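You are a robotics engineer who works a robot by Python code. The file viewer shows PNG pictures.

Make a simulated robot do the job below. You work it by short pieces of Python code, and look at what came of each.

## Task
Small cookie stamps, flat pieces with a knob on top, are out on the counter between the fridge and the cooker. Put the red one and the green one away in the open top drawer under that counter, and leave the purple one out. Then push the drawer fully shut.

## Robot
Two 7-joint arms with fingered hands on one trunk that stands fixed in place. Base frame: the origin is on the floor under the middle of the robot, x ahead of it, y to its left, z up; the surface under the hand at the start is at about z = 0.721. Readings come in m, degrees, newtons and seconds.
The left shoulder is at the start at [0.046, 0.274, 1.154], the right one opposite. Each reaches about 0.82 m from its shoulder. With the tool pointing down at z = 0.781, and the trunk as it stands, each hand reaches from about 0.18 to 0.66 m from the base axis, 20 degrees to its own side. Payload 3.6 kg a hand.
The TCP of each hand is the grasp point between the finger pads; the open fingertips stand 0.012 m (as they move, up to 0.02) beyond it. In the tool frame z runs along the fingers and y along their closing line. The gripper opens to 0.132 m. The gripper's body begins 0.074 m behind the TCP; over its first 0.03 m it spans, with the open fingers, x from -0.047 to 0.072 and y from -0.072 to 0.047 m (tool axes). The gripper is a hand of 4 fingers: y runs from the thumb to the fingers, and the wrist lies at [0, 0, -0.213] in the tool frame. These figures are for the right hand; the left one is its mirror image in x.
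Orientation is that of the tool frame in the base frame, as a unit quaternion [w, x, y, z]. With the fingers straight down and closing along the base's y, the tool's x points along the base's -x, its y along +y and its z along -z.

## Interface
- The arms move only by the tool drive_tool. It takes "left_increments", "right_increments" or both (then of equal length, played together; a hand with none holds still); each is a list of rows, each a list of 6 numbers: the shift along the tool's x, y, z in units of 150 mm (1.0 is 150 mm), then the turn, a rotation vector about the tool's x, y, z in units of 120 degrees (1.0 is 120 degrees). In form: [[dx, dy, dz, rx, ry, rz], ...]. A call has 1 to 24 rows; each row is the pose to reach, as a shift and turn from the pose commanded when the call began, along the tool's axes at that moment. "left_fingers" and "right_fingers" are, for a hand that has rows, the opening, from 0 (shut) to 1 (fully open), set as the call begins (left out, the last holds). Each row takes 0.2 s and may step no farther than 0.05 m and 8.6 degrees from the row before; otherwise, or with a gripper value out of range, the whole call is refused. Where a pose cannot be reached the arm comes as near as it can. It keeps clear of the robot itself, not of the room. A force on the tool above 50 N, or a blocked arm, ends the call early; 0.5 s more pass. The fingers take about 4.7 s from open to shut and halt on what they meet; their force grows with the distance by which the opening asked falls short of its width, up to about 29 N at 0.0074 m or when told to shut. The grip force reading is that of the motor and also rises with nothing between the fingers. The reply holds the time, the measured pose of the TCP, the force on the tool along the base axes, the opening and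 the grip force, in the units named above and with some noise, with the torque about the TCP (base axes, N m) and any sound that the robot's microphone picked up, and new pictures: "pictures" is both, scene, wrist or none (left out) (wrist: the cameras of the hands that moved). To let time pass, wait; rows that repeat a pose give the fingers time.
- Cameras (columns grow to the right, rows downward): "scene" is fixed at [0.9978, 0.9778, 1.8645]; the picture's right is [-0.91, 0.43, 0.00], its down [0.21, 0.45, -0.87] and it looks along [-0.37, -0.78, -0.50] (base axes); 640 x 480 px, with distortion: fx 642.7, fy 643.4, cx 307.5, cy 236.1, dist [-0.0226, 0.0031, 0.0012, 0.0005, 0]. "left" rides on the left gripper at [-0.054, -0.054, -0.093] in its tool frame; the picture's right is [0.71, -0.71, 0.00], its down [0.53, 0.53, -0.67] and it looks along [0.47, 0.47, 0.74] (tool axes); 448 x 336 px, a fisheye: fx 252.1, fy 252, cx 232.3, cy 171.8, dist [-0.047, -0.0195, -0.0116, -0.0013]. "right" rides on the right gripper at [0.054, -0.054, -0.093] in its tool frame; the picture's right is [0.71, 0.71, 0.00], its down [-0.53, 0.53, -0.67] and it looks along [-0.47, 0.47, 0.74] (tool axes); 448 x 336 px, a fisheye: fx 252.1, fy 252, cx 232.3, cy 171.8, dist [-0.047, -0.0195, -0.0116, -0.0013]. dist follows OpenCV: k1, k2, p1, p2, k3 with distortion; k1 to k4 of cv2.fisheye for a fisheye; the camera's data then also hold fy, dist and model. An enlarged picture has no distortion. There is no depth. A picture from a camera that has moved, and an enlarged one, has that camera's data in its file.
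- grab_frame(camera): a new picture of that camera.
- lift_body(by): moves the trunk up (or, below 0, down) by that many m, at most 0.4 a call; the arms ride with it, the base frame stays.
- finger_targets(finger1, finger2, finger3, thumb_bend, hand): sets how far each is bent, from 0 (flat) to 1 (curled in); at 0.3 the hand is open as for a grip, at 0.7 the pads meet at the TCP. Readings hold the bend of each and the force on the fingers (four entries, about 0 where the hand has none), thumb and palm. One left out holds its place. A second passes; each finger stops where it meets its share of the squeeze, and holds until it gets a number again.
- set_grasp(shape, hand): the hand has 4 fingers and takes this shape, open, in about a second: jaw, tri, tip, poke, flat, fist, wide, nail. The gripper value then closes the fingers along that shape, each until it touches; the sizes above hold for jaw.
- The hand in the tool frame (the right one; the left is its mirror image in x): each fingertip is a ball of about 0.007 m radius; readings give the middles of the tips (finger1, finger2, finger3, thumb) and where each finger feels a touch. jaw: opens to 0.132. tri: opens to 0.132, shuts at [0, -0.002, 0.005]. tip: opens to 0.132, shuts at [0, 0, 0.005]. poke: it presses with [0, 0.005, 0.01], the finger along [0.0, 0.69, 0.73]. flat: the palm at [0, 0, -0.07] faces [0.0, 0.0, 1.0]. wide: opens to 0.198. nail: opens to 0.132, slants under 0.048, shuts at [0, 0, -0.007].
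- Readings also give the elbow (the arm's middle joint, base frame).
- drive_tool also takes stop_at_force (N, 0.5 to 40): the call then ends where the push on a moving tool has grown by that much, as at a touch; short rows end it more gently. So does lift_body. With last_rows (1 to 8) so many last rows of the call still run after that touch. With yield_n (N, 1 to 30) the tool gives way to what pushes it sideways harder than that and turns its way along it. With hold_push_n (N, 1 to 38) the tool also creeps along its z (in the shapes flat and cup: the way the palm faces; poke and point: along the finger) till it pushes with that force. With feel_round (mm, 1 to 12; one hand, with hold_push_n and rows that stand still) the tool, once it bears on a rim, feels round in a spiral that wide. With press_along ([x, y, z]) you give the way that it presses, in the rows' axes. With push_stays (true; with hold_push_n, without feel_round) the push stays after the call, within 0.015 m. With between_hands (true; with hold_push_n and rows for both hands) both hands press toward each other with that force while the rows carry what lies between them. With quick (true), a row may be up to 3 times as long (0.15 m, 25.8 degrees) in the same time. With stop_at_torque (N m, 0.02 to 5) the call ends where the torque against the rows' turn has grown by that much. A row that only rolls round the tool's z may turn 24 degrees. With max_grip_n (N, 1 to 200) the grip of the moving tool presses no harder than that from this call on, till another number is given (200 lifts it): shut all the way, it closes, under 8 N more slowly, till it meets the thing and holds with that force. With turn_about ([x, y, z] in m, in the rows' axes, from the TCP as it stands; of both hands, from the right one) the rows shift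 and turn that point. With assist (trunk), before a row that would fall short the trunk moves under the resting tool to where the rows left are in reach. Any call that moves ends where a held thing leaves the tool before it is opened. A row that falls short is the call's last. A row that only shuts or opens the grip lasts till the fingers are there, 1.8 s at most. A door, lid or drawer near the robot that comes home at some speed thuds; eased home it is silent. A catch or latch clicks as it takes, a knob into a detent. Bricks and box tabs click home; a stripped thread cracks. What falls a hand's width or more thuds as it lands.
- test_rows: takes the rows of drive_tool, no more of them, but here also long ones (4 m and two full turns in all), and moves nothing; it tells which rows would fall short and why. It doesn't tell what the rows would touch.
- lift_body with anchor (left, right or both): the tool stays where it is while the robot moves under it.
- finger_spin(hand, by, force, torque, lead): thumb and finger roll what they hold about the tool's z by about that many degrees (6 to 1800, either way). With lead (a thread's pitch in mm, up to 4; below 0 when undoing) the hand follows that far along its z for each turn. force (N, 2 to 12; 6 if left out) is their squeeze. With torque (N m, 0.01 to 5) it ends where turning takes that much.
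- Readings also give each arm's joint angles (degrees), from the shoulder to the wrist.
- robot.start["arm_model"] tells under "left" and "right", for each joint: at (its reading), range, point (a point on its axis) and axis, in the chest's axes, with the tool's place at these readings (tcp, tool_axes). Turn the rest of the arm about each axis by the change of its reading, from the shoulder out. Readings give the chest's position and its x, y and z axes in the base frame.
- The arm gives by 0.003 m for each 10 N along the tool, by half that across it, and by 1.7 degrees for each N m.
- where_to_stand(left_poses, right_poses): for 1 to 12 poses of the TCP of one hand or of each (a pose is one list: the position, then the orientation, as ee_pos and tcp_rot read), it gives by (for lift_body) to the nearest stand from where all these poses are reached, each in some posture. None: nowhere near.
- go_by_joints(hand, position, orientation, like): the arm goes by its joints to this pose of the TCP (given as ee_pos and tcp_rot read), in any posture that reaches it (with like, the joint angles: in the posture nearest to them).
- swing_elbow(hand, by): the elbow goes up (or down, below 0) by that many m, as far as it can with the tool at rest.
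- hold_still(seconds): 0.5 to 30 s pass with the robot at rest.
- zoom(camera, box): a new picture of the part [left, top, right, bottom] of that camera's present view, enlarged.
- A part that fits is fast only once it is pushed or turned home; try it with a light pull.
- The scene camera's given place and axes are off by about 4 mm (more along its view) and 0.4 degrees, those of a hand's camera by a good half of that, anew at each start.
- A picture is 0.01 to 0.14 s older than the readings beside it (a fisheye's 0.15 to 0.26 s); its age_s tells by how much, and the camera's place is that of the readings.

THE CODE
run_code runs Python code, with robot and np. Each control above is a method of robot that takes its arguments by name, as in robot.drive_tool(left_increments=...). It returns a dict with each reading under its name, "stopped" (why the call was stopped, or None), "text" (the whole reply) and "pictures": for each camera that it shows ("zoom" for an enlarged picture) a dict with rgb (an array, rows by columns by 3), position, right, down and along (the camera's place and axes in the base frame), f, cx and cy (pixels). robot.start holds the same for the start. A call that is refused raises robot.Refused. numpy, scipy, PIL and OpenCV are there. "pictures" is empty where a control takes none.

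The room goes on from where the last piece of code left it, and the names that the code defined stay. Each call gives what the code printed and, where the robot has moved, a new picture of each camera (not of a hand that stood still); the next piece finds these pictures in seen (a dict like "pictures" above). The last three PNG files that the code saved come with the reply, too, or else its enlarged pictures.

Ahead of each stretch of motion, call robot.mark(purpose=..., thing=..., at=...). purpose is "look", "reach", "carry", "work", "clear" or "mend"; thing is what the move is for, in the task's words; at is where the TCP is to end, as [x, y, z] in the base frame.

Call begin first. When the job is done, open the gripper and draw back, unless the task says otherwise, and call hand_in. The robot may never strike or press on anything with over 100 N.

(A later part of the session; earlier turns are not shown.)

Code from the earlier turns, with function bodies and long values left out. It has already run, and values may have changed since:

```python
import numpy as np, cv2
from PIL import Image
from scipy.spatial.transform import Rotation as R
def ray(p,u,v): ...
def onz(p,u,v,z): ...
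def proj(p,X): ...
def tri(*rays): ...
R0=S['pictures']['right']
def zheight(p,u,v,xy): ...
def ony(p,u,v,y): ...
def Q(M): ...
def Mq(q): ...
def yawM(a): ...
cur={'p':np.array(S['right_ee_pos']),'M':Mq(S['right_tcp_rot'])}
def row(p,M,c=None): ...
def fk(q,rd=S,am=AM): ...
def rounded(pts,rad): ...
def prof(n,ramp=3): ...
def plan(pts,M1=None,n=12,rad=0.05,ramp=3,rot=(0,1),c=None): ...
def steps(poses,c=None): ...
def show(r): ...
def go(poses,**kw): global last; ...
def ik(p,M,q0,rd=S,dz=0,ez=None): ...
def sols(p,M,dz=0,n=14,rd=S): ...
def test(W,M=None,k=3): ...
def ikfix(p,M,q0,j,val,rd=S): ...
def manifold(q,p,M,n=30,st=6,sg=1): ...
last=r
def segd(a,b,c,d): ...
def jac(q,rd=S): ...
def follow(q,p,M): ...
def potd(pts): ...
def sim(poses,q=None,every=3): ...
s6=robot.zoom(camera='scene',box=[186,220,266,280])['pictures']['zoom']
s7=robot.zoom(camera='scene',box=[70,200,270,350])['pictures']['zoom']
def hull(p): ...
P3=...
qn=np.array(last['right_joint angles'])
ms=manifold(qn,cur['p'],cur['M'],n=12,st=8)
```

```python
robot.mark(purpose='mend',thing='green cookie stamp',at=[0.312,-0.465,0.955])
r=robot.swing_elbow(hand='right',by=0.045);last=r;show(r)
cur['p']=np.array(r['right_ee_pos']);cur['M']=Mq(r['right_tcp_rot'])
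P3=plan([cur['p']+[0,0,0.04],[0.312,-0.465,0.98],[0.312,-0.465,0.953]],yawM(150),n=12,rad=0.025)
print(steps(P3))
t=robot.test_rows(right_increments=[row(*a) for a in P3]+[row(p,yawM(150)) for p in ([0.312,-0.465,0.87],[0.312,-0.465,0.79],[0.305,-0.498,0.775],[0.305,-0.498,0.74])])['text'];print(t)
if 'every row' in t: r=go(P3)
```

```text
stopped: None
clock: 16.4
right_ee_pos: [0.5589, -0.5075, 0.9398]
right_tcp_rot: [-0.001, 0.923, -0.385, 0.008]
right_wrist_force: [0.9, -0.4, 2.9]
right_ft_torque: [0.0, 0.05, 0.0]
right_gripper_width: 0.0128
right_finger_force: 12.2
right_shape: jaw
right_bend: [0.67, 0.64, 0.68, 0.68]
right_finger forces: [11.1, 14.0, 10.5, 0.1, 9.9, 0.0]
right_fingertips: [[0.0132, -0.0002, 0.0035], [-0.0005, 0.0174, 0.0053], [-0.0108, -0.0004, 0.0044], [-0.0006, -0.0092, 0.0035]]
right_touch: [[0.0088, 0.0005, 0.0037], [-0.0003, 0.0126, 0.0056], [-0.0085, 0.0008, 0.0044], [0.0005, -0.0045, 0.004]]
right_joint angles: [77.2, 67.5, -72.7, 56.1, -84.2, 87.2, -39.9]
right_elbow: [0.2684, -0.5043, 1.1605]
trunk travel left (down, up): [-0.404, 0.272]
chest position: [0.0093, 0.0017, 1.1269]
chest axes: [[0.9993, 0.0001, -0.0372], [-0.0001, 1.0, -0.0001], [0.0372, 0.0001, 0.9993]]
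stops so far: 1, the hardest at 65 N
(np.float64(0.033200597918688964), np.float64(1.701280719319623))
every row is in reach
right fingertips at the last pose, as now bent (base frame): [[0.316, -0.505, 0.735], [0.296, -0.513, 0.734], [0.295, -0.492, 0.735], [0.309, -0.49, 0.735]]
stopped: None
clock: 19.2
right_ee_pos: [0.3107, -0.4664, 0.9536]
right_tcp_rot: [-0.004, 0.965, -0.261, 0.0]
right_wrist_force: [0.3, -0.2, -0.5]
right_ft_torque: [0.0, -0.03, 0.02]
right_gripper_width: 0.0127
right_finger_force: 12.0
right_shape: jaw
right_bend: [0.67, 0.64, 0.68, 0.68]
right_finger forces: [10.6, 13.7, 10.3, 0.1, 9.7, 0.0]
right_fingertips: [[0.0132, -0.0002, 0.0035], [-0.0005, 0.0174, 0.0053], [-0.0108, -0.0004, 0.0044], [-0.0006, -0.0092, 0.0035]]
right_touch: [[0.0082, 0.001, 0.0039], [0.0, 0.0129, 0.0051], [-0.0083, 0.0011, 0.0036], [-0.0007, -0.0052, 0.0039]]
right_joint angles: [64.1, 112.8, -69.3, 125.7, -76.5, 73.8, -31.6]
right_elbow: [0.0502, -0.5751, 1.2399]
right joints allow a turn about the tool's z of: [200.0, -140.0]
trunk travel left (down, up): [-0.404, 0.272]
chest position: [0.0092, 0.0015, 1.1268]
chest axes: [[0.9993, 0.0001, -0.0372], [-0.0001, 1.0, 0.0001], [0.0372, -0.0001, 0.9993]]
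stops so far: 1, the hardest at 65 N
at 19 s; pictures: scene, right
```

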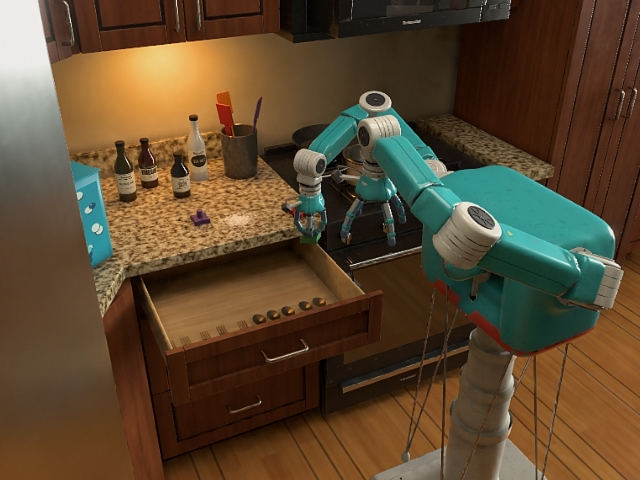

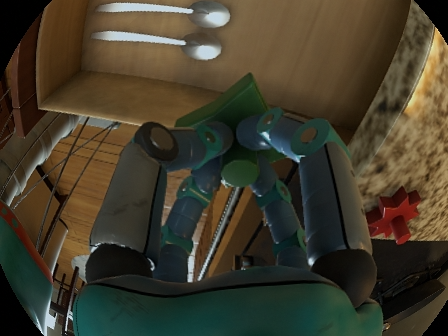

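```python
H=seen['right']
print('wall',onz(H,40,109,0.852),onz(H,135,124,0.852),'floor line',onz(H,82,71,0.721),onz(H,205,90,0.721),'spoons',onz(H,222,49,0.735),onz(H,230,16,0.735))
robot.mark(purpose='carry',thing='green cookie stamp',at=[0.308,-0.499,0.747])
r=go(plan([[0.312,-0.468,0.80]],n=8,ramp=0),stop_at_force=4)
```

```text
wall [ 0.2507 -0.2603  0.852 ] [ 0.2506 -0.3854  0.852 ] floor line [ 0.2422 -0.2446  0.721 ] [ 0.2402 -0.4426  0.721 ] spoons [ 0.3079 -0.4509  0.735 ] [ 0.3533 -0.4492  0.735 ]
stopped: None
clock: 25.7
right_ee_pos: [0.3133, -0.4676, 0.7992]
right_tcp_rot: [-0.004, 0.965, -0.261, 0.0]
right_wrist_force: [0.3, 0.0, -0.7]
right_ft_torque: [-0.01, -0.04, -0.02]
right_gripper_width: 0.012
right_finger_force: 11.9
right_shape: jaw
right_bend: [0.67, 0.64, 0.68, 0.68]
right_finger forces: [10.4, 13.9, 10.2, 0.0, 9.2, 0.0]
right_fingertips: [[0.0132, -0.0002, 0.0035], [-0.0005, 0.0174, 0.0053], [-0.0108, -0.0004, 0.0044], [-0.0004, -0.0094, 0.0048]]
right_touch: [[0.0095, 0.0007, 0.0033], [0.0003, 0.013, 0.0047], [-0.0076, 0.0017, 0.0034], [0.0001, -0.0048, 0.005]]
right_joint angles: [53.0, 98.9, -83.4, 120.3, -96.7, 54.3, -23.9]
right_elbow: [0.108, -0.5818, 1.1834]
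right joints allow a turn about the tool's z of: [190.0, -140.0]
trunk travel left (down, up): [-0.404, 0.272]
chest position: [0.0092, 0.0003, 1.1265]
chest axes: [[0.9993, 0.0, -0.037], [0.0, 1.0, 0.0001], [0.037, -0.0001, 0.9993]]
stops so far: 1, the hardest at 65 N
at 26 s; pictures: scene, right
```

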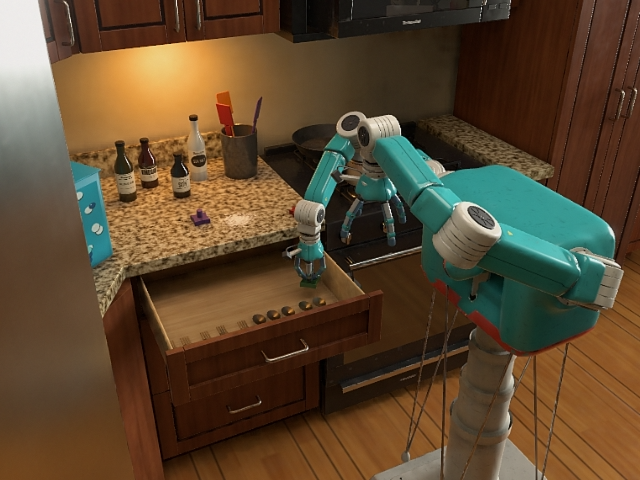

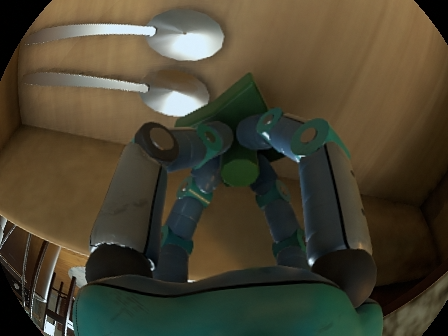

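```python
H=seen['right'];print('spoon tips',onz(H,209,98,0.735),onz(H,224,40,0.735))
r=go(plan([[0.308,-0.502,0.772],[0.308,-0.502,0.738]],n=18,ramp=0,rad=0.012),stop_at_force=2.5)
s8=robot.zoom(camera='scene',box=[255,245,355,320])['pictures']['zoom']
```

```text
spoon tips [ 0.3103 -0.4509  0.735 ] [ 0.3532 -0.4509  0.735 ]
stopped: stopped in row 17 (right hand): the force on the tool changed by as much as was asked; the commanded pose now lies on the row's line, as far along as the tool got
clock: 29.6
right_ee_pos: [0.3077, -0.5016, 0.7498]
right_tcp_rot: [-0.004, 0.965, -0.261, 0.0]
right_wrist_force: [0.6, -0.5, 2.1]
right_ft_torque: [-0.06, 0.02, 0.0]
right_gripper_width: 0.0118
right_finger_force: 11.9
right_shape: jaw
right_bend: [0.67, 0.64, 0.68, 0.68]
right_finger forces: [11.6, 16.0, 11.1, 0.0, 9.3, 0.0]
right_fingertips: [[0.0132, -0.0002, 0.0035], [-0.0005, 0.0174, 0.0053], [-0.0108, -0.0004, 0.0044], [-0.0004, -0.0094, 0.0048]]
right_touch: [[0.009, 0.001, 0.0038], [-0.0009, 0.0132, 0.0052], [-0.0081, 0.0006, 0.004], [-0.0003, -0.0049, 0.0042]]
right_joint angles: [47.3, 95.7, -85.6, 112.1, -98.0, 47.2, -29.3]
right_elbow: [0.11, -0.5868, 1.1643]
right joints allow a turn about the tool's z of: [200.0, -140.0]
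trunk travel left (down, up): [-0.404, 0.271]
chest position: [0.009, 0.0004, 1.1265]
chest axes: [[0.9993, 0.0, -0.0368], [0.0, 1.0, 0.0], [0.0368, 0.0, 0.9993]]
stops so far: 1, the hardest at 65 N
stopped in row 17 (right hand): the force on the tool changed by as much as was asked; the commanded pose now lies on the row's line, as far along as the tool got
at 30 s; pictures: scene, right, 066_zoom.png
```

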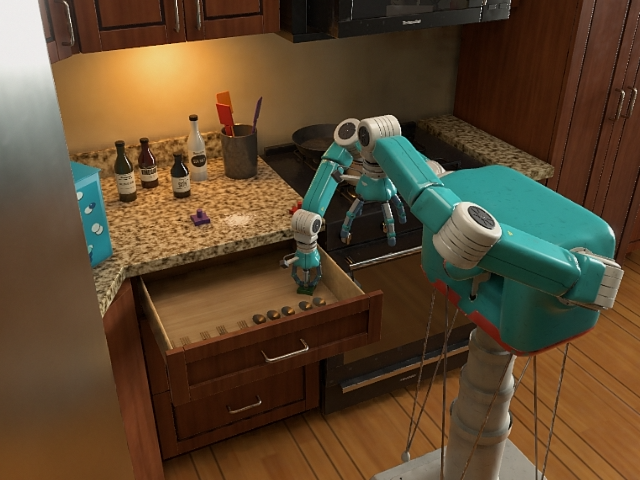

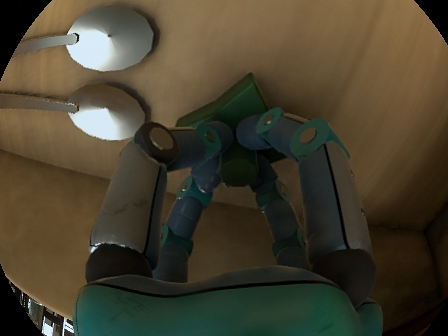

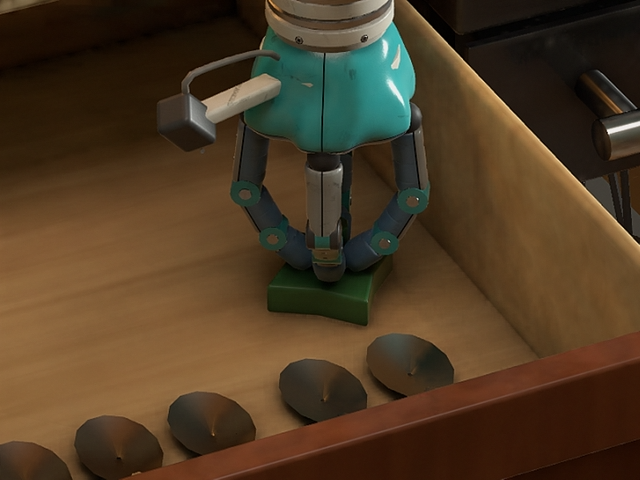

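```python
def tiltM(yaw,az,tilt):
    ax=np.array([-np.sin(np.radians(az)),np.cos(np.radians(az)),0])
    return R.from_rotvec(ax*np.radians(tilt)).as_matrix()@yawM(yaw)
Mr=tiltM(165,30,16);print(Mr[:,2])
kr=np.array([0.2612,-0.6500,0.943]); gr=kr-0.005*Mr[:,2]; pre=gr-0.055*Mr[:,2];print(gr,pre)
P4=plan([[0.308,-0.502,0.783],[0.314,-0.468,0.808],[0.316,-0.468,1.02],gr-0.08*Mr[:,2],pre],Mr,n=22,rad=[0.008,0.01,0.07,0.025],ramp=5,rot=(0.45,0.9))
print(steps(P4));print(robot.test_rows(right_increments=[row(*a) for a in P4]+[row(gr,Mr)])['text'])
q=sim(P4+[(gr,Mr)])
hd=np.array([0.2,-0.658,1.03])
for p,M in P4[-7:]+[(gr,Mr)]:
    v=M.T@(hd-p);print(np.round(v,3),np.hypot(*v[:2]).round(3))
```

```text
[-0.2387 -0.1378 -0.9613]
[ 0.2624 -0.6493  0.9478] [ 0.2755 -0.6417  1.0007]
(np.float64(0.02653096510776779), np.float64(2.9135624689287365))
every row is in reach
right fingertips at the last pose, as now bent (base frame): [[0.275, -0.653, 0.942], [0.259, -0.666, 0.947], [0.252, -0.647, 0.947], [0.265, -0.641, 0.942]]
[ 0.308 -0.502  0.754] [ 48.  96. -85. 112. -97.  48. -30.] elbow [ 0.111 -0.585  1.163] pot [0.139 0.116]
[ 0.31  -0.492  0.79 ] [ 51. 100. -83. 117. -95.  52. -29.] elbow [ 0.101 -0.585  1.182] pot [0.15  0.131]
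[ 0.314 -0.468  0.854] [ 57. 105. -79. 124. -90.  61. -27.] elbow [ 0.087 -0.582  1.207] pot [0.171 0.168]
[ 0.315 -0.468  0.934] [ 64. 111. -73. 125. -79.  71. -31.] elbow [ 0.06  -0.577  1.233] pot [0.194 0.207]
[ 0.311 -0.49   1.007] [ 71. 111. -67. 118. -72.  90. -41.] elbow [ 0.058 -0.575  1.24 ] pot [0.201 0.236]
[ 0.296 -0.565  1.023] [ 70. 113. -68. 107. -74.  97. -60.] elbow [ 0.049 -0.574  1.243] pot [0.203 0.228]
[ 0.283 -0.629  1.021] [ 68. 114. -70.  98. -79.  99. -75.] elbow [ 0.046 -0.574  1.242] pot [0.202 0.213]
[ 0.276 -0.642  1.001] [ 66. 115. -73.  97. -79.  94. -77.] elbow [ 0.042 -0.574  1.242] pot [0.201 0.197]
[ 0.262 -0.649  0.948] [ 61. 115. -79.  99. -80.  84. -77.] elbow [ 0.041 -0.575  1.239] pot [0.186 0.156]
[-0.061  0.118  0.02 ] 0.133
[-0.067  0.089  0.021] 0.112
[-0.07   0.065  0.021] 0.096
[-0.072  0.049  0.015] 0.087
[-0.072  0.041  0.005] 0.083
[-0.072  0.039 -0.003] 0.082
[-0.072  0.039 -0.008] 0.082
[-0.072  0.039 -0.063] 0.082
at 30 s; pictures: scene
```

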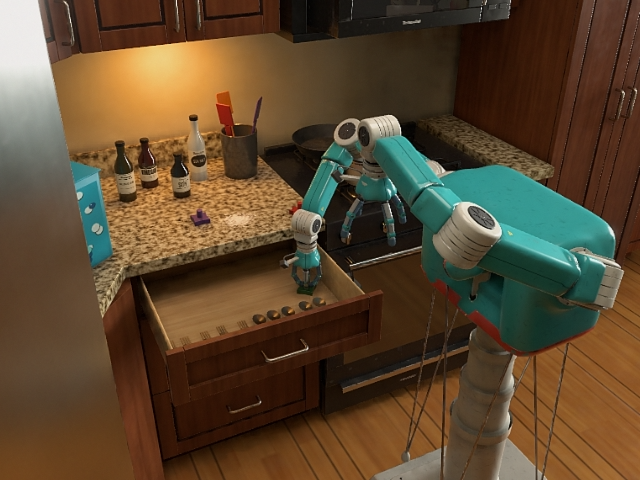

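```python
robot.mark(purpose='clear',thing='green cookie stamp',at=[0.314,-0.468,0.85])
r=go([(cur['p'],cur['M'])],right_fingers=0.30)
robot.mark(purpose='reach',thing='red cookie stamp',at=[0.262,-0.649,0.949])
r=go(P4)
h7=robot.zoom(camera='right',box=[160,40,310,190])['pictures']['zoom']
s9=robot.zoom(camera='scene',box=[250,150,350,225])['pictures']['zoom']
```

```text
stopped: None
clock: 30.9
right_ee_pos: [0.3078, -0.5011, 0.7499]
right_tcp_rot: [-0.004, 0.965, -0.261, 0.0]
right_wrist_force: [-0.2, 0.3, 0.1]
right_mean force: [0.14, -0.06, 0.93]
right_ft_torque: [0.02, 0.0, -0.01]
right_gripper_width: 0.0407
right_finger_force: 0.0
right_shape: jaw
right_bend: [0.58, 0.57, 0.59, 0.58]
right_finger forces: [0.0, 0.0, 0.0, 0.1, 0.0, 0.0]
right_fingertips: [[0.0263, 0.0002, 0.0052], [-0.0003, 0.0284, 0.0051], [-0.0266, -0.0004, 0.005], [0.0004, -0.0254, 0.0051]]
right_joint angles: [47.2, 95.7, -85.6, 112.1, -97.9, 47.2, -29.3]
right_elbow: [0.1099, -0.5851, 1.1651]
right joints allow a turn about the tool's z of: [200.0, -140.0]
trunk travel left (down, up): [-0.404, 0.271]
chest position: [0.0091, 0.0003, 1.1265]
chest axes: [[0.9993, 0.0, -0.037], [0.0, 1.0, 0.0001], [0.037, -0.0001, 0.9993]]
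stops so far: 1, the hardest at 65 N
stopped: None
clock: 35.6
right_ee_pos: [0.2778, -0.6415, 1.0006]
right_tcp_rot: [0.086, 0.982, -0.127, -0.112]
right_wrist_force: [0.4, 1.1, -0.3]
right_ft_torque: [0.03, -0.02, 0.02]
right_gripper_width: 0.0403
right_finger_force: 0.1
right_shape: jaw
right_bend: [0.58, 0.58, 0.58, 0.58]
right_finger forces: [0.0, 0.1, 0.0, 0.0, 0.1, 0.0]
right_fingertips: [[0.0263, 0.0002, 0.0052], [-0.0004, 0.0278, 0.005], [-0.0266, -0.0004, 0.005], [0.0004, -0.0254, 0.0051]]
right_joint angles: [59.8, 114.6, -67.3, 97.1, -78.4, 94.2, -76.8]
right_elbow: [0.0438, -0.5716, 1.2462]
right joints allow a turn about the tool's z of: [240.0, -90.0]
trunk travel left (down, up): [-0.404, 0.271]
chest position: [0.0091, 0.0002, 1.1265]
chest axes: [[0.9993, 0.0, -0.0369], [0.0, 1.0, 0.0001], [0.0369, -0.0001, 0.9993]]
stops so far: 1, the hardest at 65 N
at 36 s; pictures: scene, right, 072_zoom.png, 073_zoom.png
```

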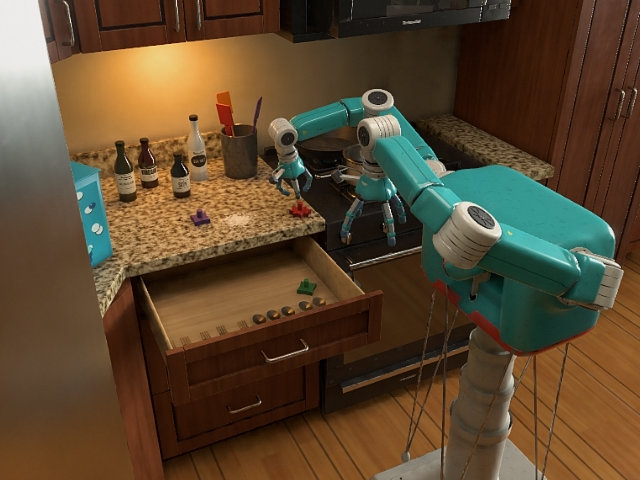

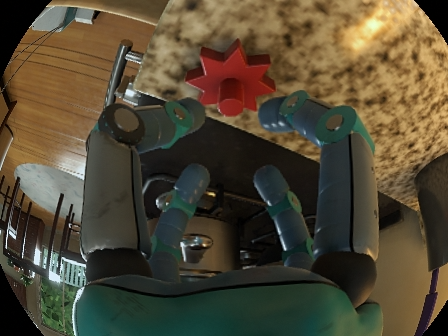

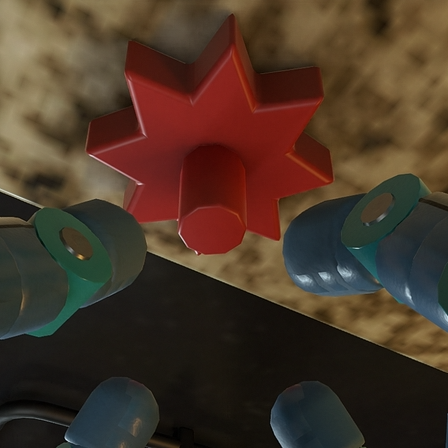

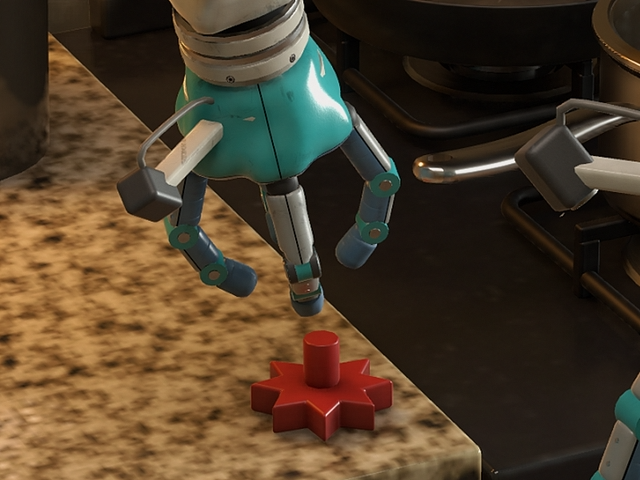

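```python
k=onz(h7,211,230,0.954);print(k,tri(ray(h7,211,230),ray(s9,322,339)))
# camera offset seen at the green stamp (tool frame)
off=yawM(135).T@(np.array([0.3665,-0.6612,0.954])-np.array([0.3697,-0.6585,0.954]))
o,d=ray(h7,211,230);o=o+Mr@off;k2=o+d*(0.954-o[2])/d[2];print(k2)
print(cur['p'],last['right_ee_pos'],Q(Mr))
```

```text
[ 0.2651 -0.6444  0.954 ] (array([ 0.2622, -0.6447,  0.9556]), [0.0032163539353577252, 0.0032163539353576363])
[ 0.263  -0.6487  0.954 ]
[ 0.2755 -0.6417  1.0007] [0.2778, -0.6415, 1.0006] [np.float64(0.08472321582002437), np.float64(0.9817961881363971), np.float64(-0.12925592028994162), np.float64(-0.11041344452535722)]
at 36 s; pictures: none, as the robot has not moved
```

```python
cur['p']=np.array([0.2772,-0.6415,1.0006])
gr=np.array([0.262,-0.6487,0.944])-0.005*Mr[:,2]
r=go(plan([gr],n=6,ramp=2))
if not r['stopped'] and np.linalg.norm(r['right_wrist_force'])<4:
    r=go([(cur['p'],cur['M'])],right_fingers=0.0,max_grip_n=10)
s9=robot.zoom(camera='scene',box=[250,155,350,230])['pictures']['zoom']
```

```text
stopped: None
clock: 37.1
right_ee_pos: [0.2631, -0.6488, 0.9496]
right_tcp_rot: [0.087, 0.982, -0.127, -0.112]
right_wrist_force: [-0.1, 0.9, -0.4]
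right_ft_torque: [0.01, 0.0, 0.0]
right_gripper_width: 0.0403
right_finger_force: 0.0
right_shape: jaw
right_bend: [0.58, 0.58, 0.58, 0.58]
right_finger forces: [0.1, 0.0, 0.1, 0.0, 0.1, 0.0]
right_fingertips: [[0.0263, 0.0002, 0.0052], [-0.0004, 0.0278, 0.005], [-0.0266, -0.0004, 0.005], [0.0004, -0.0254, 0.0051]]
right_joint angles: [54.6, 115.0, -72.2, 99.4, -79.1, 84.0, -76.7]
right_elbow: [0.0403, -0.5747, 1.2438]
right joints allow a turn about the tool's z of: [240.0, -90.0]
trunk travel left (down, up): [-0.404, 0.271]
chest position: [0.0092, 0.0003, 1.1265]
chest axes: [[0.9993, 0.0, -0.037], [0.0, 1.0, 0.0001], [0.037, -0.0001, 0.9993]]
stops so far: 1, the hardest at 65 N
stopped: None
clock: 39.2
right_ee_pos: [0.2629, -0.6486, 0.95]
right_tcp_rot: [0.086, 0.982, -0.127, -0.112]
right_wrist_force: [-0.2, 0.1, 0.6]
right_mean force: [-0.14, -0.03, 0.06]
right_ft_torque: [0.01, 0.01, -0.02]
right_gripper_width: 0.0113
right_finger_force: 7.7
right_shape: jaw
right_bend: [0.67, 0.64, 0.66, 0.68]
right_finger forces: [4.3, 6.6, 6.6, 0.0, 6.9, 0.1]
right_fingertips: [[0.0115, 0.0, 0.0038], [0.0004, 0.0165, 0.0054], [-0.014, -0.0001, 0.0059], [0.0, -0.0103, 0.005]]
right_touch: [[0.0075, 0.0007, 0.0051], [0.0001, 0.013, 0.0039], [-0.0102, 0.0008, 0.005], [-0.0004, -0.0051, 0.0057]]
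right_joint angles: [54.6, 115.0, -72.2, 99.4, -79.0, 84.0, -76.8]
right_elbow: [0.0403, -0.5747, 1.2438]
right joints allow a turn about the tool's z of: [240.0, -90.0]
trunk travel left (down, up): [-0.404, 0.271]
chest position: [0.009, 0.0004, 1.1265]
chest axes: [[0.9993, 0.0, -0.0369], [0.0, 1.0, 0.0], [0.0369, 0.0, 0.9993]]
stops so far: 1, the hardest at 65 N
at 39 s; pictures: scene, right, 077_zoom.png
```

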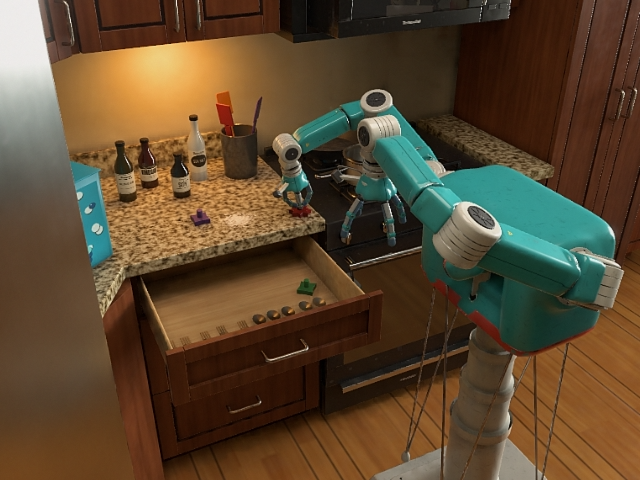

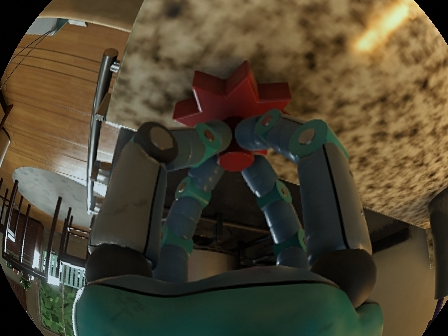

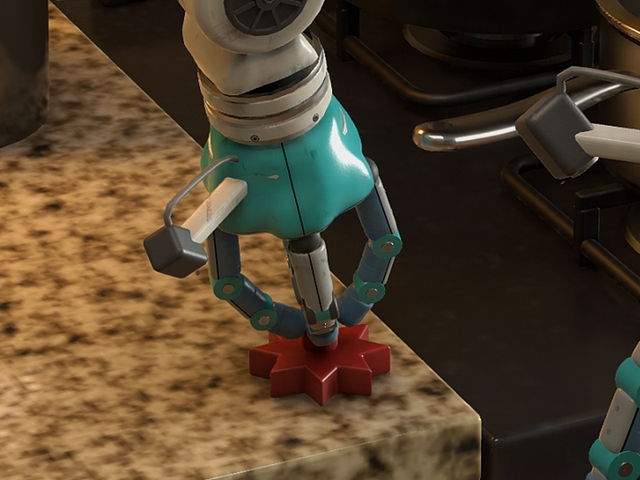

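```python
Mp=R.from_euler('z',65,degrees=True).as_matrix()@Mr
P5=plan([cur['p']-0.05*Mr[:,2],[0.328,-0.455,0.998],[0.33,-0.455,0.812]],Mp,n=24,rad=[0.025,0.04],rot=(0.12,0.62),ramp=4)
t=robot.test_rows(right_increments=[row(*a) for a in P5[1::2]]+[row(p,Mp) for p in ([0.392,-0.501,0.785],[0.392,-0.501,0.745])])['text'];print(t,steps(P5))
sim(P5+[(np.array([0.392,-0.501,0.755]),Mp)],every=4)
if 'every row' in t:
    robot.mark(purpose='carry',thing='red cookie stamp',at=[0.392,-0.501,0.757])
    r=go(P5)
    s8=robot.zoom(camera='scene',box=[245,245,345,320])['pictures']['zoom']
```

```text
every row is in reach
right fingertips at the last pose, as now bent (base frame): [[0.398, -0.494, 0.739], [0.404, -0.513, 0.743], [0.382, -0.513, 0.742], [0.383, -0.497, 0.738]] (np.float64(0.020353352029651967), np.float64(6.500000000000014))
[ 0.264 -0.647  0.953] [ 55. 115. -72.  99. -79.  84. -77.] elbow [ 0.042 -0.574  1.242] pot [0.189 0.161]
[ 0.28  -0.623  0.996] [ 59. 115. -66. 101. -79.  93. -76.] elbow [ 0.043 -0.573  1.245] pot [0.203 0.2  ]
[ 0.302 -0.545  0.997] [ 62. 112. -62. 117. -83.  93. -83.] elbow [ 0.056 -0.575  1.24 ] pot [0.201 0.226]
[ 0.324 -0.468  0.991] [ 65. 104. -59. 128. -87.  94. -90.] elbow [ 0.094 -0.577  1.224] pot [0.191 0.226]
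[ 0.329 -0.455  0.914] [ 58.  99. -64. 131. -99.  85. -91.] elbow [ 0.114 -0.579  1.197] pot [0.172 0.195]
[ 0.33  -0.455  0.836] [  50.   92.  -70.  128. -111.   79.  -87.] elbow [ 0.134 -0.58   1.159] pot [0.15  0.157]
[ 0.392 -0.501  0.755] [  47.   80.  -73.  104. -115.   70.  -98.] elbow [ 0.169 -0.566  1.105] pot [0.148 0.119]
stopped: None
clock: 44.5
right_ee_pos: [0.3289, -0.4537, 0.8117]
right_tcp_rot: [0.132, 0.897, 0.419, -0.052]
right_wrist_force: [-1.4, 0.4, -0.2]
right_ft_torque: [0.03, 0.02, 0.01]
right_gripper_width: 0.0117
right_finger_force: 10.4
right_shape: jaw
right_bend: [0.67, 0.64, 0.66, 0.68]
right_finger forces: [6.2, 10.4, 9.4, 0.0, 8.6, 0.0]
right_fingertips: [[0.0125, -0.0001, 0.0051], [-0.0001, 0.0169, 0.0039], [-0.0132, -0.0006, 0.005], [0.0004, -0.0089, 0.0056]]
right_touch: [[0.0085, 0.0013, 0.0053], [0.0, 0.0125, 0.0042], [-0.0092, 0.0005, 0.0051], [-0.0003, -0.0052, 0.005]]
right_joint angles: [54.5, 90.1, -79.0, 126.2, -114.2, 75.1, -84.3]
right_elbow: [0.1479, -0.5774, 1.1583]
right joints allow a turn about the tool's z of: [260.0, -90.0]
trunk travel left (down, up): [-0.404, 0.271]
chest position: [0.0091, 0.0003, 1.1265]
chest axes: [[0.9993, 0.0, -0.037], [0.0, 1.0, 0.0001], [0.037, -0.0001, 0.9993]]
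stops so far: 1, the hardest at 65 N
at 45 s; pictures: scene, right, 081_zoom.png
```

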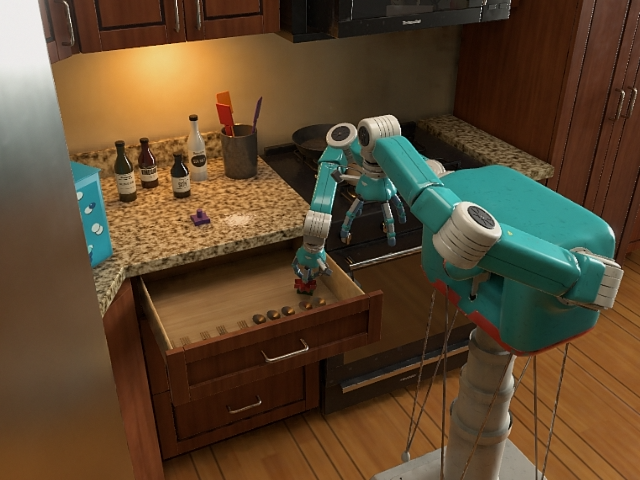

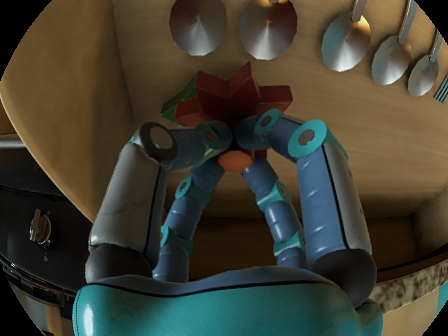

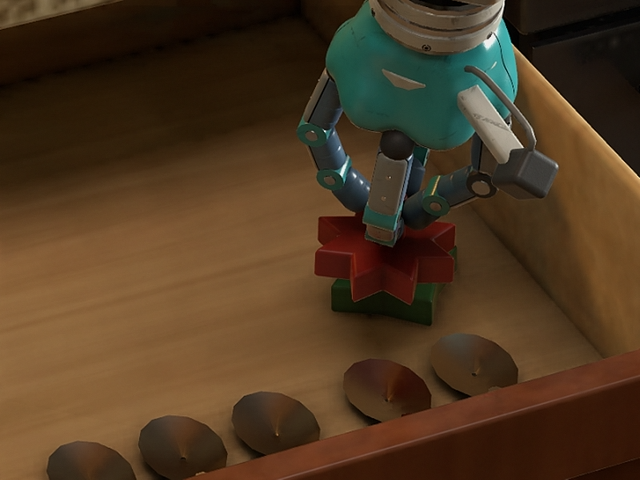

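```python
Pa=plan([[0.391,-0.498,0.783],[0.391,-0.499,0.769]],n=8,ramp=0,rad=0.012)
Pb=[(np.array([0.391,-0.499,zz]),Mp) for zz in np.arange(0.766,0.747,-0.003)]
r=go(Pa+Pb,stop_at_force=2.5)
s8=robot.zoom(camera='scene',box=[235,250,335,325])['pictures']['zoom']
```

```text
stopped: stopped in row 13 (right hand): the force on the tool changed by as much as was asked; the commanded pose now lies on the row's line, as far along as the tool got
clock: 49.7
right_ee_pos: [0.3901, -0.4982, 0.7604]
right_tcp_rot: [0.132, 0.896, 0.42, -0.051]
right_wrist_force: [-0.1, -0.5, 1.9]
right_ft_torque: [0.05, 0.02, 0.01]
right_gripper_width: 0.0117
right_finger_force: 9.9
right_shape: jaw
right_bend: [0.68, 0.64, 0.66, 0.68]
right_finger forces: [7.6, 10.5, 9.1, 0.0, 9.7, 0.0]
right_fingertips: [[0.0121, -0.0007, 0.0036], [0.0001, 0.0158, 0.0052], [-0.0132, -0.0006, 0.005], [0.0004, -0.0089, 0.0056]]
right_touch: [[0.0082, 0.0007, 0.0056], [0.0009, 0.0127, 0.004], [-0.0097, 0.0011, 0.0055], [-0.0002, -0.0049, 0.0052]]
right_joint angles: [52.3, 81.5, -79.5, 104.8, -113.7, 68.5, -96.3]
right_elbow: [0.1713, -0.5666, 1.1181]
right joints allow a turn about the tool's z of: [310.0, -80.0]
trunk travel left (down, up): [-0.404, 0.271]
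chest position: [0.0091, 0.0004, 1.1265]
chest axes: [[0.9993, 0.0, -0.0369], [0.0, 1.0, 0.0], [0.0369, 0.0, 0.9993]]
stops so far: 1, the hardest at 65 N
stopped in row 13 (right hand): the force on the tool changed by as much as was asked; the commanded pose now lies on the row's line, as far along as the tool got
at 50 s; pictures: scene, right, 084_zoom.png
```

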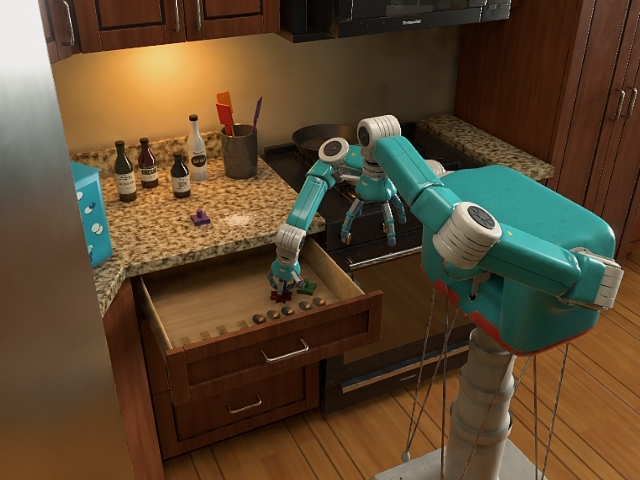

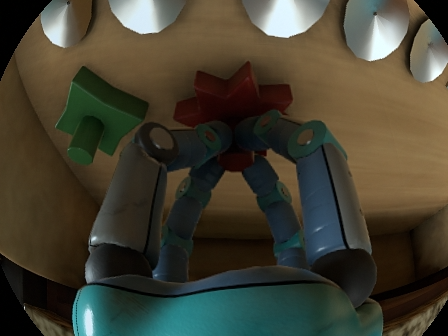

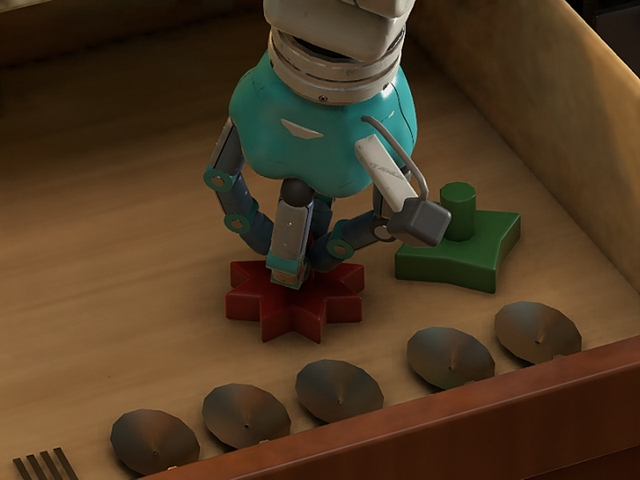

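```python
Lp=np.array(last['left_ee_pos']);LM=Mq(last['left_tcp_rot'])
Ltips=np.array([Lp+LM@t for t in last['left_fingertips']]+[Lp+LM@[-0.065,-0.065,-0.08]])
def chain(q):
    t,m,pts=fk(q,last);u=np.linspace(0,1,15)[:,None]
    return np.r_[pts[1]+(pts[3]-pts[1])*u,pts[3]+(pts[5]-pts[3])*u,pts[5]+(t-0.085*m[:,2]-pts[5])*u],pts
def boxd(A,l,h): return np.linalg.norm(np.maximum(0,np.maximum(np.array(l)-A,A-np.array(h))),axis=1).min()
def sim2(poses,q=None,every=2,push=False):
    q=np.array(last['right_joint angles']) if q is None else q
    for i,(p,M) in enumerate(poses):
        q=follow(q,p,M);A,pts=chain(q)
        yf=min(-0.219,p[1]-0.005) if push else -0.219
        hl=np.hypot(np.maximum(0,[hull(a) if a[0]>0.2 else a[1]+0.54 for a in A]),np.maximum(0,np.maximum(0.877-A[:,2],A[:,2]-0.914))).min()
        if i%every==0 or i==len(poses)-1: print(np.round(p,3),np.round(q),'el',np.round(pts[3],2),'wr',np.round(pts[5],2),'pot %.2f left %.3f drawer %.3f ctr %.3f'%(min(potd(pts)),np.linalg.norm(A[:,None]-Ltips[None],axis=2).min(),boxd(A,[0.21,yf-0.03,0.71],[0.8,yf,0.874]),hl))
    return q
def PM(az,tilt): return tiltM(135+az,az,tilt)
for az,tl in ((110,50),(130,55)):
    print('az',az,tl)
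    Ms=PM(az,tl)
    P6=plan([cur['p']-0.04*Mp[:,2],[0.39,-0.43,0.83],[0.42,-0.33,0.93],[0.43,-0.15,0.93],[0.395,-0.15,0.80],[0.39,-0.195,0.785]],Ms,n=24,rad=0.04,rot=(0.35,0.8))
    q=sim2(P6,every=3)
    c2={'p':P6[-1][0],'M':Ms}
    P7=plan([[0.39,-0.595,0.785]],PM(az-10,75),n=10,ramp=0,c=c2,rot=(0.1,0.8));print('push');sim2(P7,q,push=True)
```

```text
az 110 50
[ 0.39  -0.496  0.767] [  53.   82.  -79.  106. -113.   69.  -96.] el [ 0.17 -0.56  1.12] wr [ 0.39 -0.44  0.97] pot 0.13 left 0.320 drawer 0.207 ctr 0.062
[ 0.39  -0.459  0.814] [  58.   83.  -77.  113. -110.   77.  -92.] el [ 0.18 -0.56  1.14] wr [ 0.39 -0.4   1.02] pot 0.14 left 0.308 drawer 0.185 ctr 0.093
[ 0.401 -0.395  0.865] [  66.   78.  -74.  118. -105.   88.  -84.] el [ 0.21 -0.54  1.15] wr [ 0.4  -0.33  1.07] pot 0.16 left 0.230 drawer 0.142 ctr 0.155
[ 0.417 -0.335  0.919] [  75.   69.  -72.  118. -101.  100.  -77.] el [ 0.26 -0.51  1.15] wr [ 0.41 -0.26  1.12] pot 0.20 left 0.150 drawer 0.138 ctr 0.227
[ 0.424 -0.254  0.93 ] [  82.   50.  -77.  114. -104.  112.  -67.] el [ 0.33 -0.42  1.15] wr [ 0.4  -0.15  1.11] pot 0.29 left 0.082 drawer 0.130 ctr 0.262
[ 0.428 -0.172  0.927] [  88.   30.  -83.  103. -106.  120.  -63.] el [ 0.36 -0.32  1.14] wr [ 0.39 -0.04  1.09] pot 0.37 left 0.076 drawer 0.156 ctr 0.308
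[ 0.41  -0.15   0.856] [  83.   19.  -92.   97. -113.  120.  -60.] el [ 0.36 -0.27  1.09] wr [0.35 0.   0.99] pot 0.37 left 0.126 drawer 0.136 ctr 0.315
[ 0.392 -0.176  0.793] [  77.   19.  -99.   98. -118.  115.  -56.] el [ 0.35 -0.28  1.05] wr [ 0.34 -0.02  0.93] pot 0.37 left 0.174 drawer 0.105 ctr 0.286
[ 0.39  -0.195  0.785] [  76.   22. -100.  100. -120.  114.  -56.] el [ 0.35 -0.3   1.05] wr [ 0.33 -0.04  0.92] pot 0.37 left 0.184 drawer 0.086 ctr 0.272
push
[ 0.39  -0.235  0.785] [  76.   29. -102.  106. -122.  113.  -56.] el [ 0.35 -0.33  1.06] wr [ 0.33 -0.08  0.92] pot 0.35 left 0.197 drawer 0.067 ctr 0.249
[ 0.39  -0.315  0.785] [  75.   37. -108.  108. -125.  113.  -55.] el [ 0.34 -0.38  1.07] wr [ 0.34 -0.14  0.9 ] pot 0.31 left 0.229 drawer 0.074 ctr 0.224
[ 0.39  -0.395  0.785] [  74.   44. -114.  108. -130.  112.  -56.] el [ 0.32 -0.42  1.08] wr [ 0.34 -0.21  0.88] pot 0.27 left 0.266 drawer 0.080 ctr 0.206
[ 0.39  -0.475  0.785] [  73.   50. -120.  104. -136.  110.  -57.] el [ 0.31 -0.45  1.08] wr [ 0.35 -0.28  0.85] pot 0.24 left 0.291 drawer 0.085 ctr 0.148
[ 0.39  -0.555  0.785] [  72.   56. -125.   99. -141.  103.  -60.] el [ 0.28 -0.48  1.09] wr [ 0.35 -0.35  0.84] pot 0.20 left 0.307 drawer 0.086 ctr 0.090
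[ 0.39  -0.595  0.785] [  72.   60. -127.   97. -144.   98.  -62.] el [ 0.27 -0.49  1.1 ] wr [ 0.35 -0.39  0.84] pot 0.19 left 0.314 drawer 0.086 ctr 0.072
az 130 55
[ 0.39  -0.496  0.767] [  53.   82.  -79.  106. -113.   69.  -96.] el [ 0.17 -0.56  1.12] wr [ 0.39 -0.44  0.97] pot 0.13 left 0.320 drawer 0.207 ctr 0.062
[ 0.39  -0.459  0.814] [  58.   83.  -77.  113. -110.   77.  -92.] el [ 0.18 -0.56  1.14] wr [ 0.39 -0.4   1.02] pot 0.14 left 0.308 drawer 0.185 ctr 0.093
[ 0.401 -0.395  0.865] [  66.   78.  -74.  118. -105.   88.  -84.] el [ 0.21 -0.54  1.15] wr [ 0.4  -0.33  1.07] pot 0.16 left 0.230 drawer 0.142 ctr 0.155
[ 0.417 -0.335  0.919] [  75.   69.  -73.  119. -103.  100.  -78.] el [ 0.26 -0.51  1.16] wr [ 0.4  -0.26  1.12] pot 0.20 left 0.147 drawer 0.138 ctr 0.228
[ 0.424 -0.254  0.93 ] [  82.   51.  -78.  119. -109.  111.  -72.] el [ 0.32 -0.43  1.15] wr [ 0.38 -0.15  1.11] pot 0.28 left 0.074 drawer 0.128 ctr 0.261
[ 0.428 -0.172  0.927] [  88.   32.  -85.  113. -115.  119.  -70.] el [ 0.36 -0.33  1.14] wr [ 0.34 -0.04  1.08] pot 0.37 left 0.078 drawer 0.150 ctr 0.305
[ 0.41  -0.15   0.856] [  84.   20.  -98.  109. -126.  120.  -67.] el [ 0.36 -0.27  1.09] wr [ 0.3  -0.02  0.98] pot 0.37 left 0.133 drawer 0.127 ctr 0.312
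[ 0.392 -0.176  0.793] [  78.   20. -106.  108. -132.  116.  -63.] el [ 0.35 -0.29  1.06] wr [ 0.28 -0.04  0.92] pot 0.37 left 0.181 drawer 0.097 ctr 0.284
[ 0.39  -0.195  0.785] [  77.   22. -107.  110. -134.  115.  -62.] el [ 0.35 -0.3   1.05] wr [ 0.28 -0.06  0.91] pot 0.37 left 0.192 drawer 0.078 ctr 0.271
push
[ 0.39  -0.235  0.785] [  77.   29. -110.  115. -136.  113.  -62.] el [ 0.35 -0.33  1.06] wr [ 0.28 -0.1   0.91] pot 0.35 left 0.206 drawer 0.059 ctr 0.250
[ 0.39  -0.315  0.785] [  76.   37. -117.  118. -142.  113.  -59.] el [ 0.34 -0.38  1.07] wr [ 0.28 -0.17  0.89] pot 0.31 left 0.240 drawer 0.065 ctr 0.225
[ 0.39  -0.395  0.785] [  76.   45. -125.  118. -148.  111.  -58.] el [ 0.32 -0.42  1.09] wr [ 0.28 -0.23  0.87] pot 0.26 left 0.276 drawer 0.070 ctr 0.205
[ 0.39  -0.475  0.785] [  75.   52. -131.  114. -155.  107.  -57.] el [ 0.3  -0.46  1.09] wr [ 0.28 -0.3   0.85] pot 0.23 left 0.296 drawer 0.075 ctr 0.147
[ 0.39  -0.555  0.785] [  74.   60. -137.  109. -161.  100.  -57.] el [ 0.28 -0.49  1.11] wr [ 0.29 -0.38  0.84] pot 0.20 left 0.312 drawer 0.077 ctr 0.089
[ 0.39  -0.595  0.785] [  74.   63. -139.  106. -165.   94.  -57.] el [ 0.26 -0.51  1.12] wr [ 0.29 -0.42  0.84] pot 0.18 left 0.315 drawer 0.077 ctr 0.071
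at 50 s; pictures: none, as the robot has not moved
```

```python
Ms=PM(112,40)
P6=plan([cur['p']-0.04*Mp[:,2],[0.388,-0.43,0.835],[0.41,-0.35,0.905],[0.42,-0.172,0.908],[0.395,-0.172,0.80],[0.39,-0.19,0.783]],Ms,n=22,rad=[0.02,0.03,0.04,0.035,0.02],rot=(0.3,0.7))
q=sim2(P6,every=2)
c2={'p':P6[-1][0],'M':Ms}
Me=PM(100,76)
P7=plan([[0.39,-0.61,0.78]],Me,n=10,ramp=0,c=c2,rot=(0.08,0.8));print('push');sim2(P7,q,push=True)
print(steps(P6),robot.test_rows(right_increments=[row(*a) for a in P6[1::2]+P7])['text'])
for p,M in P6[5:]:
    cam=p+M@[0.054,-0.054,-0.093]
    F=np.array([p+M@[r_*c_,r_*s_,z_] for r_,z_ in((0.007,0.005),(0.024,-0.01),(0.036,-0.033),(0.038,-0.08)) for c_,s_ in((1,0),(0,1),(-1,0),(0,-1))])
    print(np.round(p,3),'cam %.3f fingers %.3f handle %.3f'%(boxd(cam[None],[0.21,-0.26,0.71],[0.8,-0.217,0.874]),boxd(F,[0.21,-0.25,0.71],[0.8,-0.217,0.874]),boxd(F,[0.443,-0.23,0.784],[0.563,-0.18,0.796])))
```

```text
[ 0.39  -0.496  0.767] [  53.   82.  -79.  106. -113.   69.  -96.] el [ 0.17 -0.56  1.12] wr [ 0.39 -0.44  0.97] pot 0.13 left 0.320 drawer 0.207 ctr 0.062
[ 0.389 -0.484  0.798] [  56.   84.  -78.  110. -111.   73.  -95.] el [ 0.17 -0.57  1.14] wr [ 0.39 -0.42  1.  ] pot 0.14 left 0.319 drawer 0.204 ctr 0.069
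[ 0.389 -0.44   0.829] [  60.   82.  -76.  116. -109.   80.  -89.] el [ 0.19 -0.56  1.14] wr [ 0.38 -0.38  1.03] pot 0.15 left 0.285 drawer 0.171 ctr 0.111
[ 0.396 -0.399  0.862] [  65.   79.  -74.  118. -105.   87.  -84.] el [ 0.21 -0.55  1.15] wr [ 0.39 -0.34  1.07] pot 0.16 left 0.235 drawer 0.144 ctr 0.151
[ 0.407 -0.358  0.894] [  71.   71.  -74.  121. -106.   97.  -79.] el [ 0.24 -0.52  1.15] wr [ 0.39 -0.28  1.09] pot 0.18 left 0.172 drawer 0.126 ctr 0.203
[ 0.412 -0.306  0.906] [  76.   60.  -76.  121. -108.  106.  -73.] el [ 0.29 -0.48  1.14] wr [ 0.39 -0.21  1.09] pot 0.23 left 0.116 drawer 0.109 ctr 0.239
[ 0.415 -0.253  0.907] [  80.   48.  -80.  118. -110.  113.  -69.] el [ 0.33 -0.42  1.13] wr [ 0.38 -0.14  1.08] pot 0.28 left 0.097 drawer 0.105 ctr 0.249
[ 0.418 -0.199  0.907] [  83.   36.  -82.  112. -111.  118.  -67.] el [ 0.35 -0.36  1.12] wr [ 0.37 -0.07  1.07] pot 0.35 left 0.094 drawer 0.122 ctr 0.275
[ 0.411 -0.172  0.869] [  81.   29.  -85.  107. -114.  117.  -64.] el [ 0.35 -0.33  1.1 ] wr [ 0.36 -0.04  1.03] pot 0.37 left 0.121 drawer 0.116 ctr 0.275
[ 0.399 -0.172  0.817] [  76.   27.  -90.  105. -119.  113.  -62.] el [ 0.35 -0.32  1.07] wr [ 0.35 -0.04  0.98] pot 0.36 left 0.161 drawer 0.098 ctr 0.261
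[ 0.391 -0.185  0.788] [  73.   27.  -93.  105. -122.  111.  -61.] el [ 0.34 -0.33  1.05] wr [ 0.34 -0.06  0.95] pot 0.35 left 0.186 drawer 0.085 ctr 0.246
[ 0.39  -0.19   0.783] [  73.   28.  -93.  105. -123.  110.  -61.] el [ 0.34 -0.33  1.05] wr [ 0.34 -0.06  0.95] pot 0.35 left 0.190 drawer 0.080 ctr 0.243
push
[ 0.39  -0.232  0.783] [  72.   34.  -95.  110. -124.  109.  -61.] el [ 0.34 -0.37  1.06] wr [ 0.34 -0.1   0.94] pot 0.32 left 0.202 drawer 0.057 ctr 0.222
[ 0.39  -0.316  0.782] [  71.   42. -101.  111. -129.  111.  -61.] el [ 0.32 -0.41  1.06] wr [ 0.34 -0.16  0.92] pot 0.28 left 0.236 drawer 0.068 ctr 0.203
[ 0.39  -0.4    0.782] [  70.   48. -108.  110. -135.  112.  -61.] el [ 0.31 -0.44  1.07] wr [ 0.34 -0.22  0.89] pot 0.24 left 0.277 drawer 0.078 ctr 0.189
[ 0.39  -0.484  0.781] [  68.   53. -115.  103. -141.  111.  -61.] el [ 0.29 -0.46  1.07] wr [ 0.35 -0.29  0.85] pot 0.21 left 0.304 drawer 0.084 ctr 0.142
[ 0.39  -0.568  0.78 ] [  67.   59. -119.   97. -146.  104.  -63.] el [ 0.27 -0.49  1.08] wr [ 0.35 -0.36  0.83] pot 0.18 left 0.316 drawer 0.087 ctr 0.088
[ 0.39 -0.61  0.78] [  66.   62. -121.   94. -149.   98.  -65.] el [ 0.26 -0.51  1.09] wr [ 0.35 -0.41  0.83] pot 0.17 left 0.317 drawer 0.087 ctr 0.074
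(np.float64(0.02681757043543483), np.float64(3.823399850600564)) every row is in reach
right fingertips at the last pose, as now bent (base frame): [[0.398, -0.611, 0.77], [0.403, -0.617, 0.79], [0.382, -0.62, 0.787], [0.384, -0.615, 0.772]]
[ 0.391 -0.419  0.845] cam 0.072 fingers 0.125 handle 0.172
[ 0.396 -0.399  0.862] cam 0.069 fingers 0.114 handle 0.163
[ 0.402 -0.379  0.879] cam 0.071 fingers 0.096 handle 0.156
[ 0.407 -0.358  0.894] cam 0.078 fingers 0.080 handle 0.148
[ 0.41  -0.333  0.903] cam 0.081 fingers 0.064 handle 0.137
[ 0.412 -0.306  0.906] cam 0.080 fingers 0.047 handle 0.124
[ 0.414 -0.279  0.906] cam 0.086 fingers 0.033 handle 0.115
[ 0.415 -0.253  0.907] cam 0.099 fingers 0.026 handle 0.108
[ 0.417 -0.226  0.907] cam 0.118 fingers 0.026 handle 0.106
[ 0.418 -0.199  0.907] cam 0.139 fingers 0.031 handle 0.106
[ 0.417 -0.177  0.894] cam 0.156 fingers 0.037 handle 0.094
[ 0.411 -0.172  0.869] cam 0.156 fingers 0.035 handle 0.072
[ 0.405 -0.172  0.843] cam 0.155 fingers 0.033 handle 0.053
[ 0.399 -0.172  0.817] cam 0.155 fingers 0.032 handle 0.042
[ 0.394 -0.177  0.798] cam 0.149 fingers 0.027 handle 0.037
[ 0.391 -0.185  0.788] cam 0.141 fingers 0.019 handle 0.035
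[ 0.39  -0.19   0.783] cam 0.137 fingers 0.015 handle 0.035
at 50 s; pictures: scene
```

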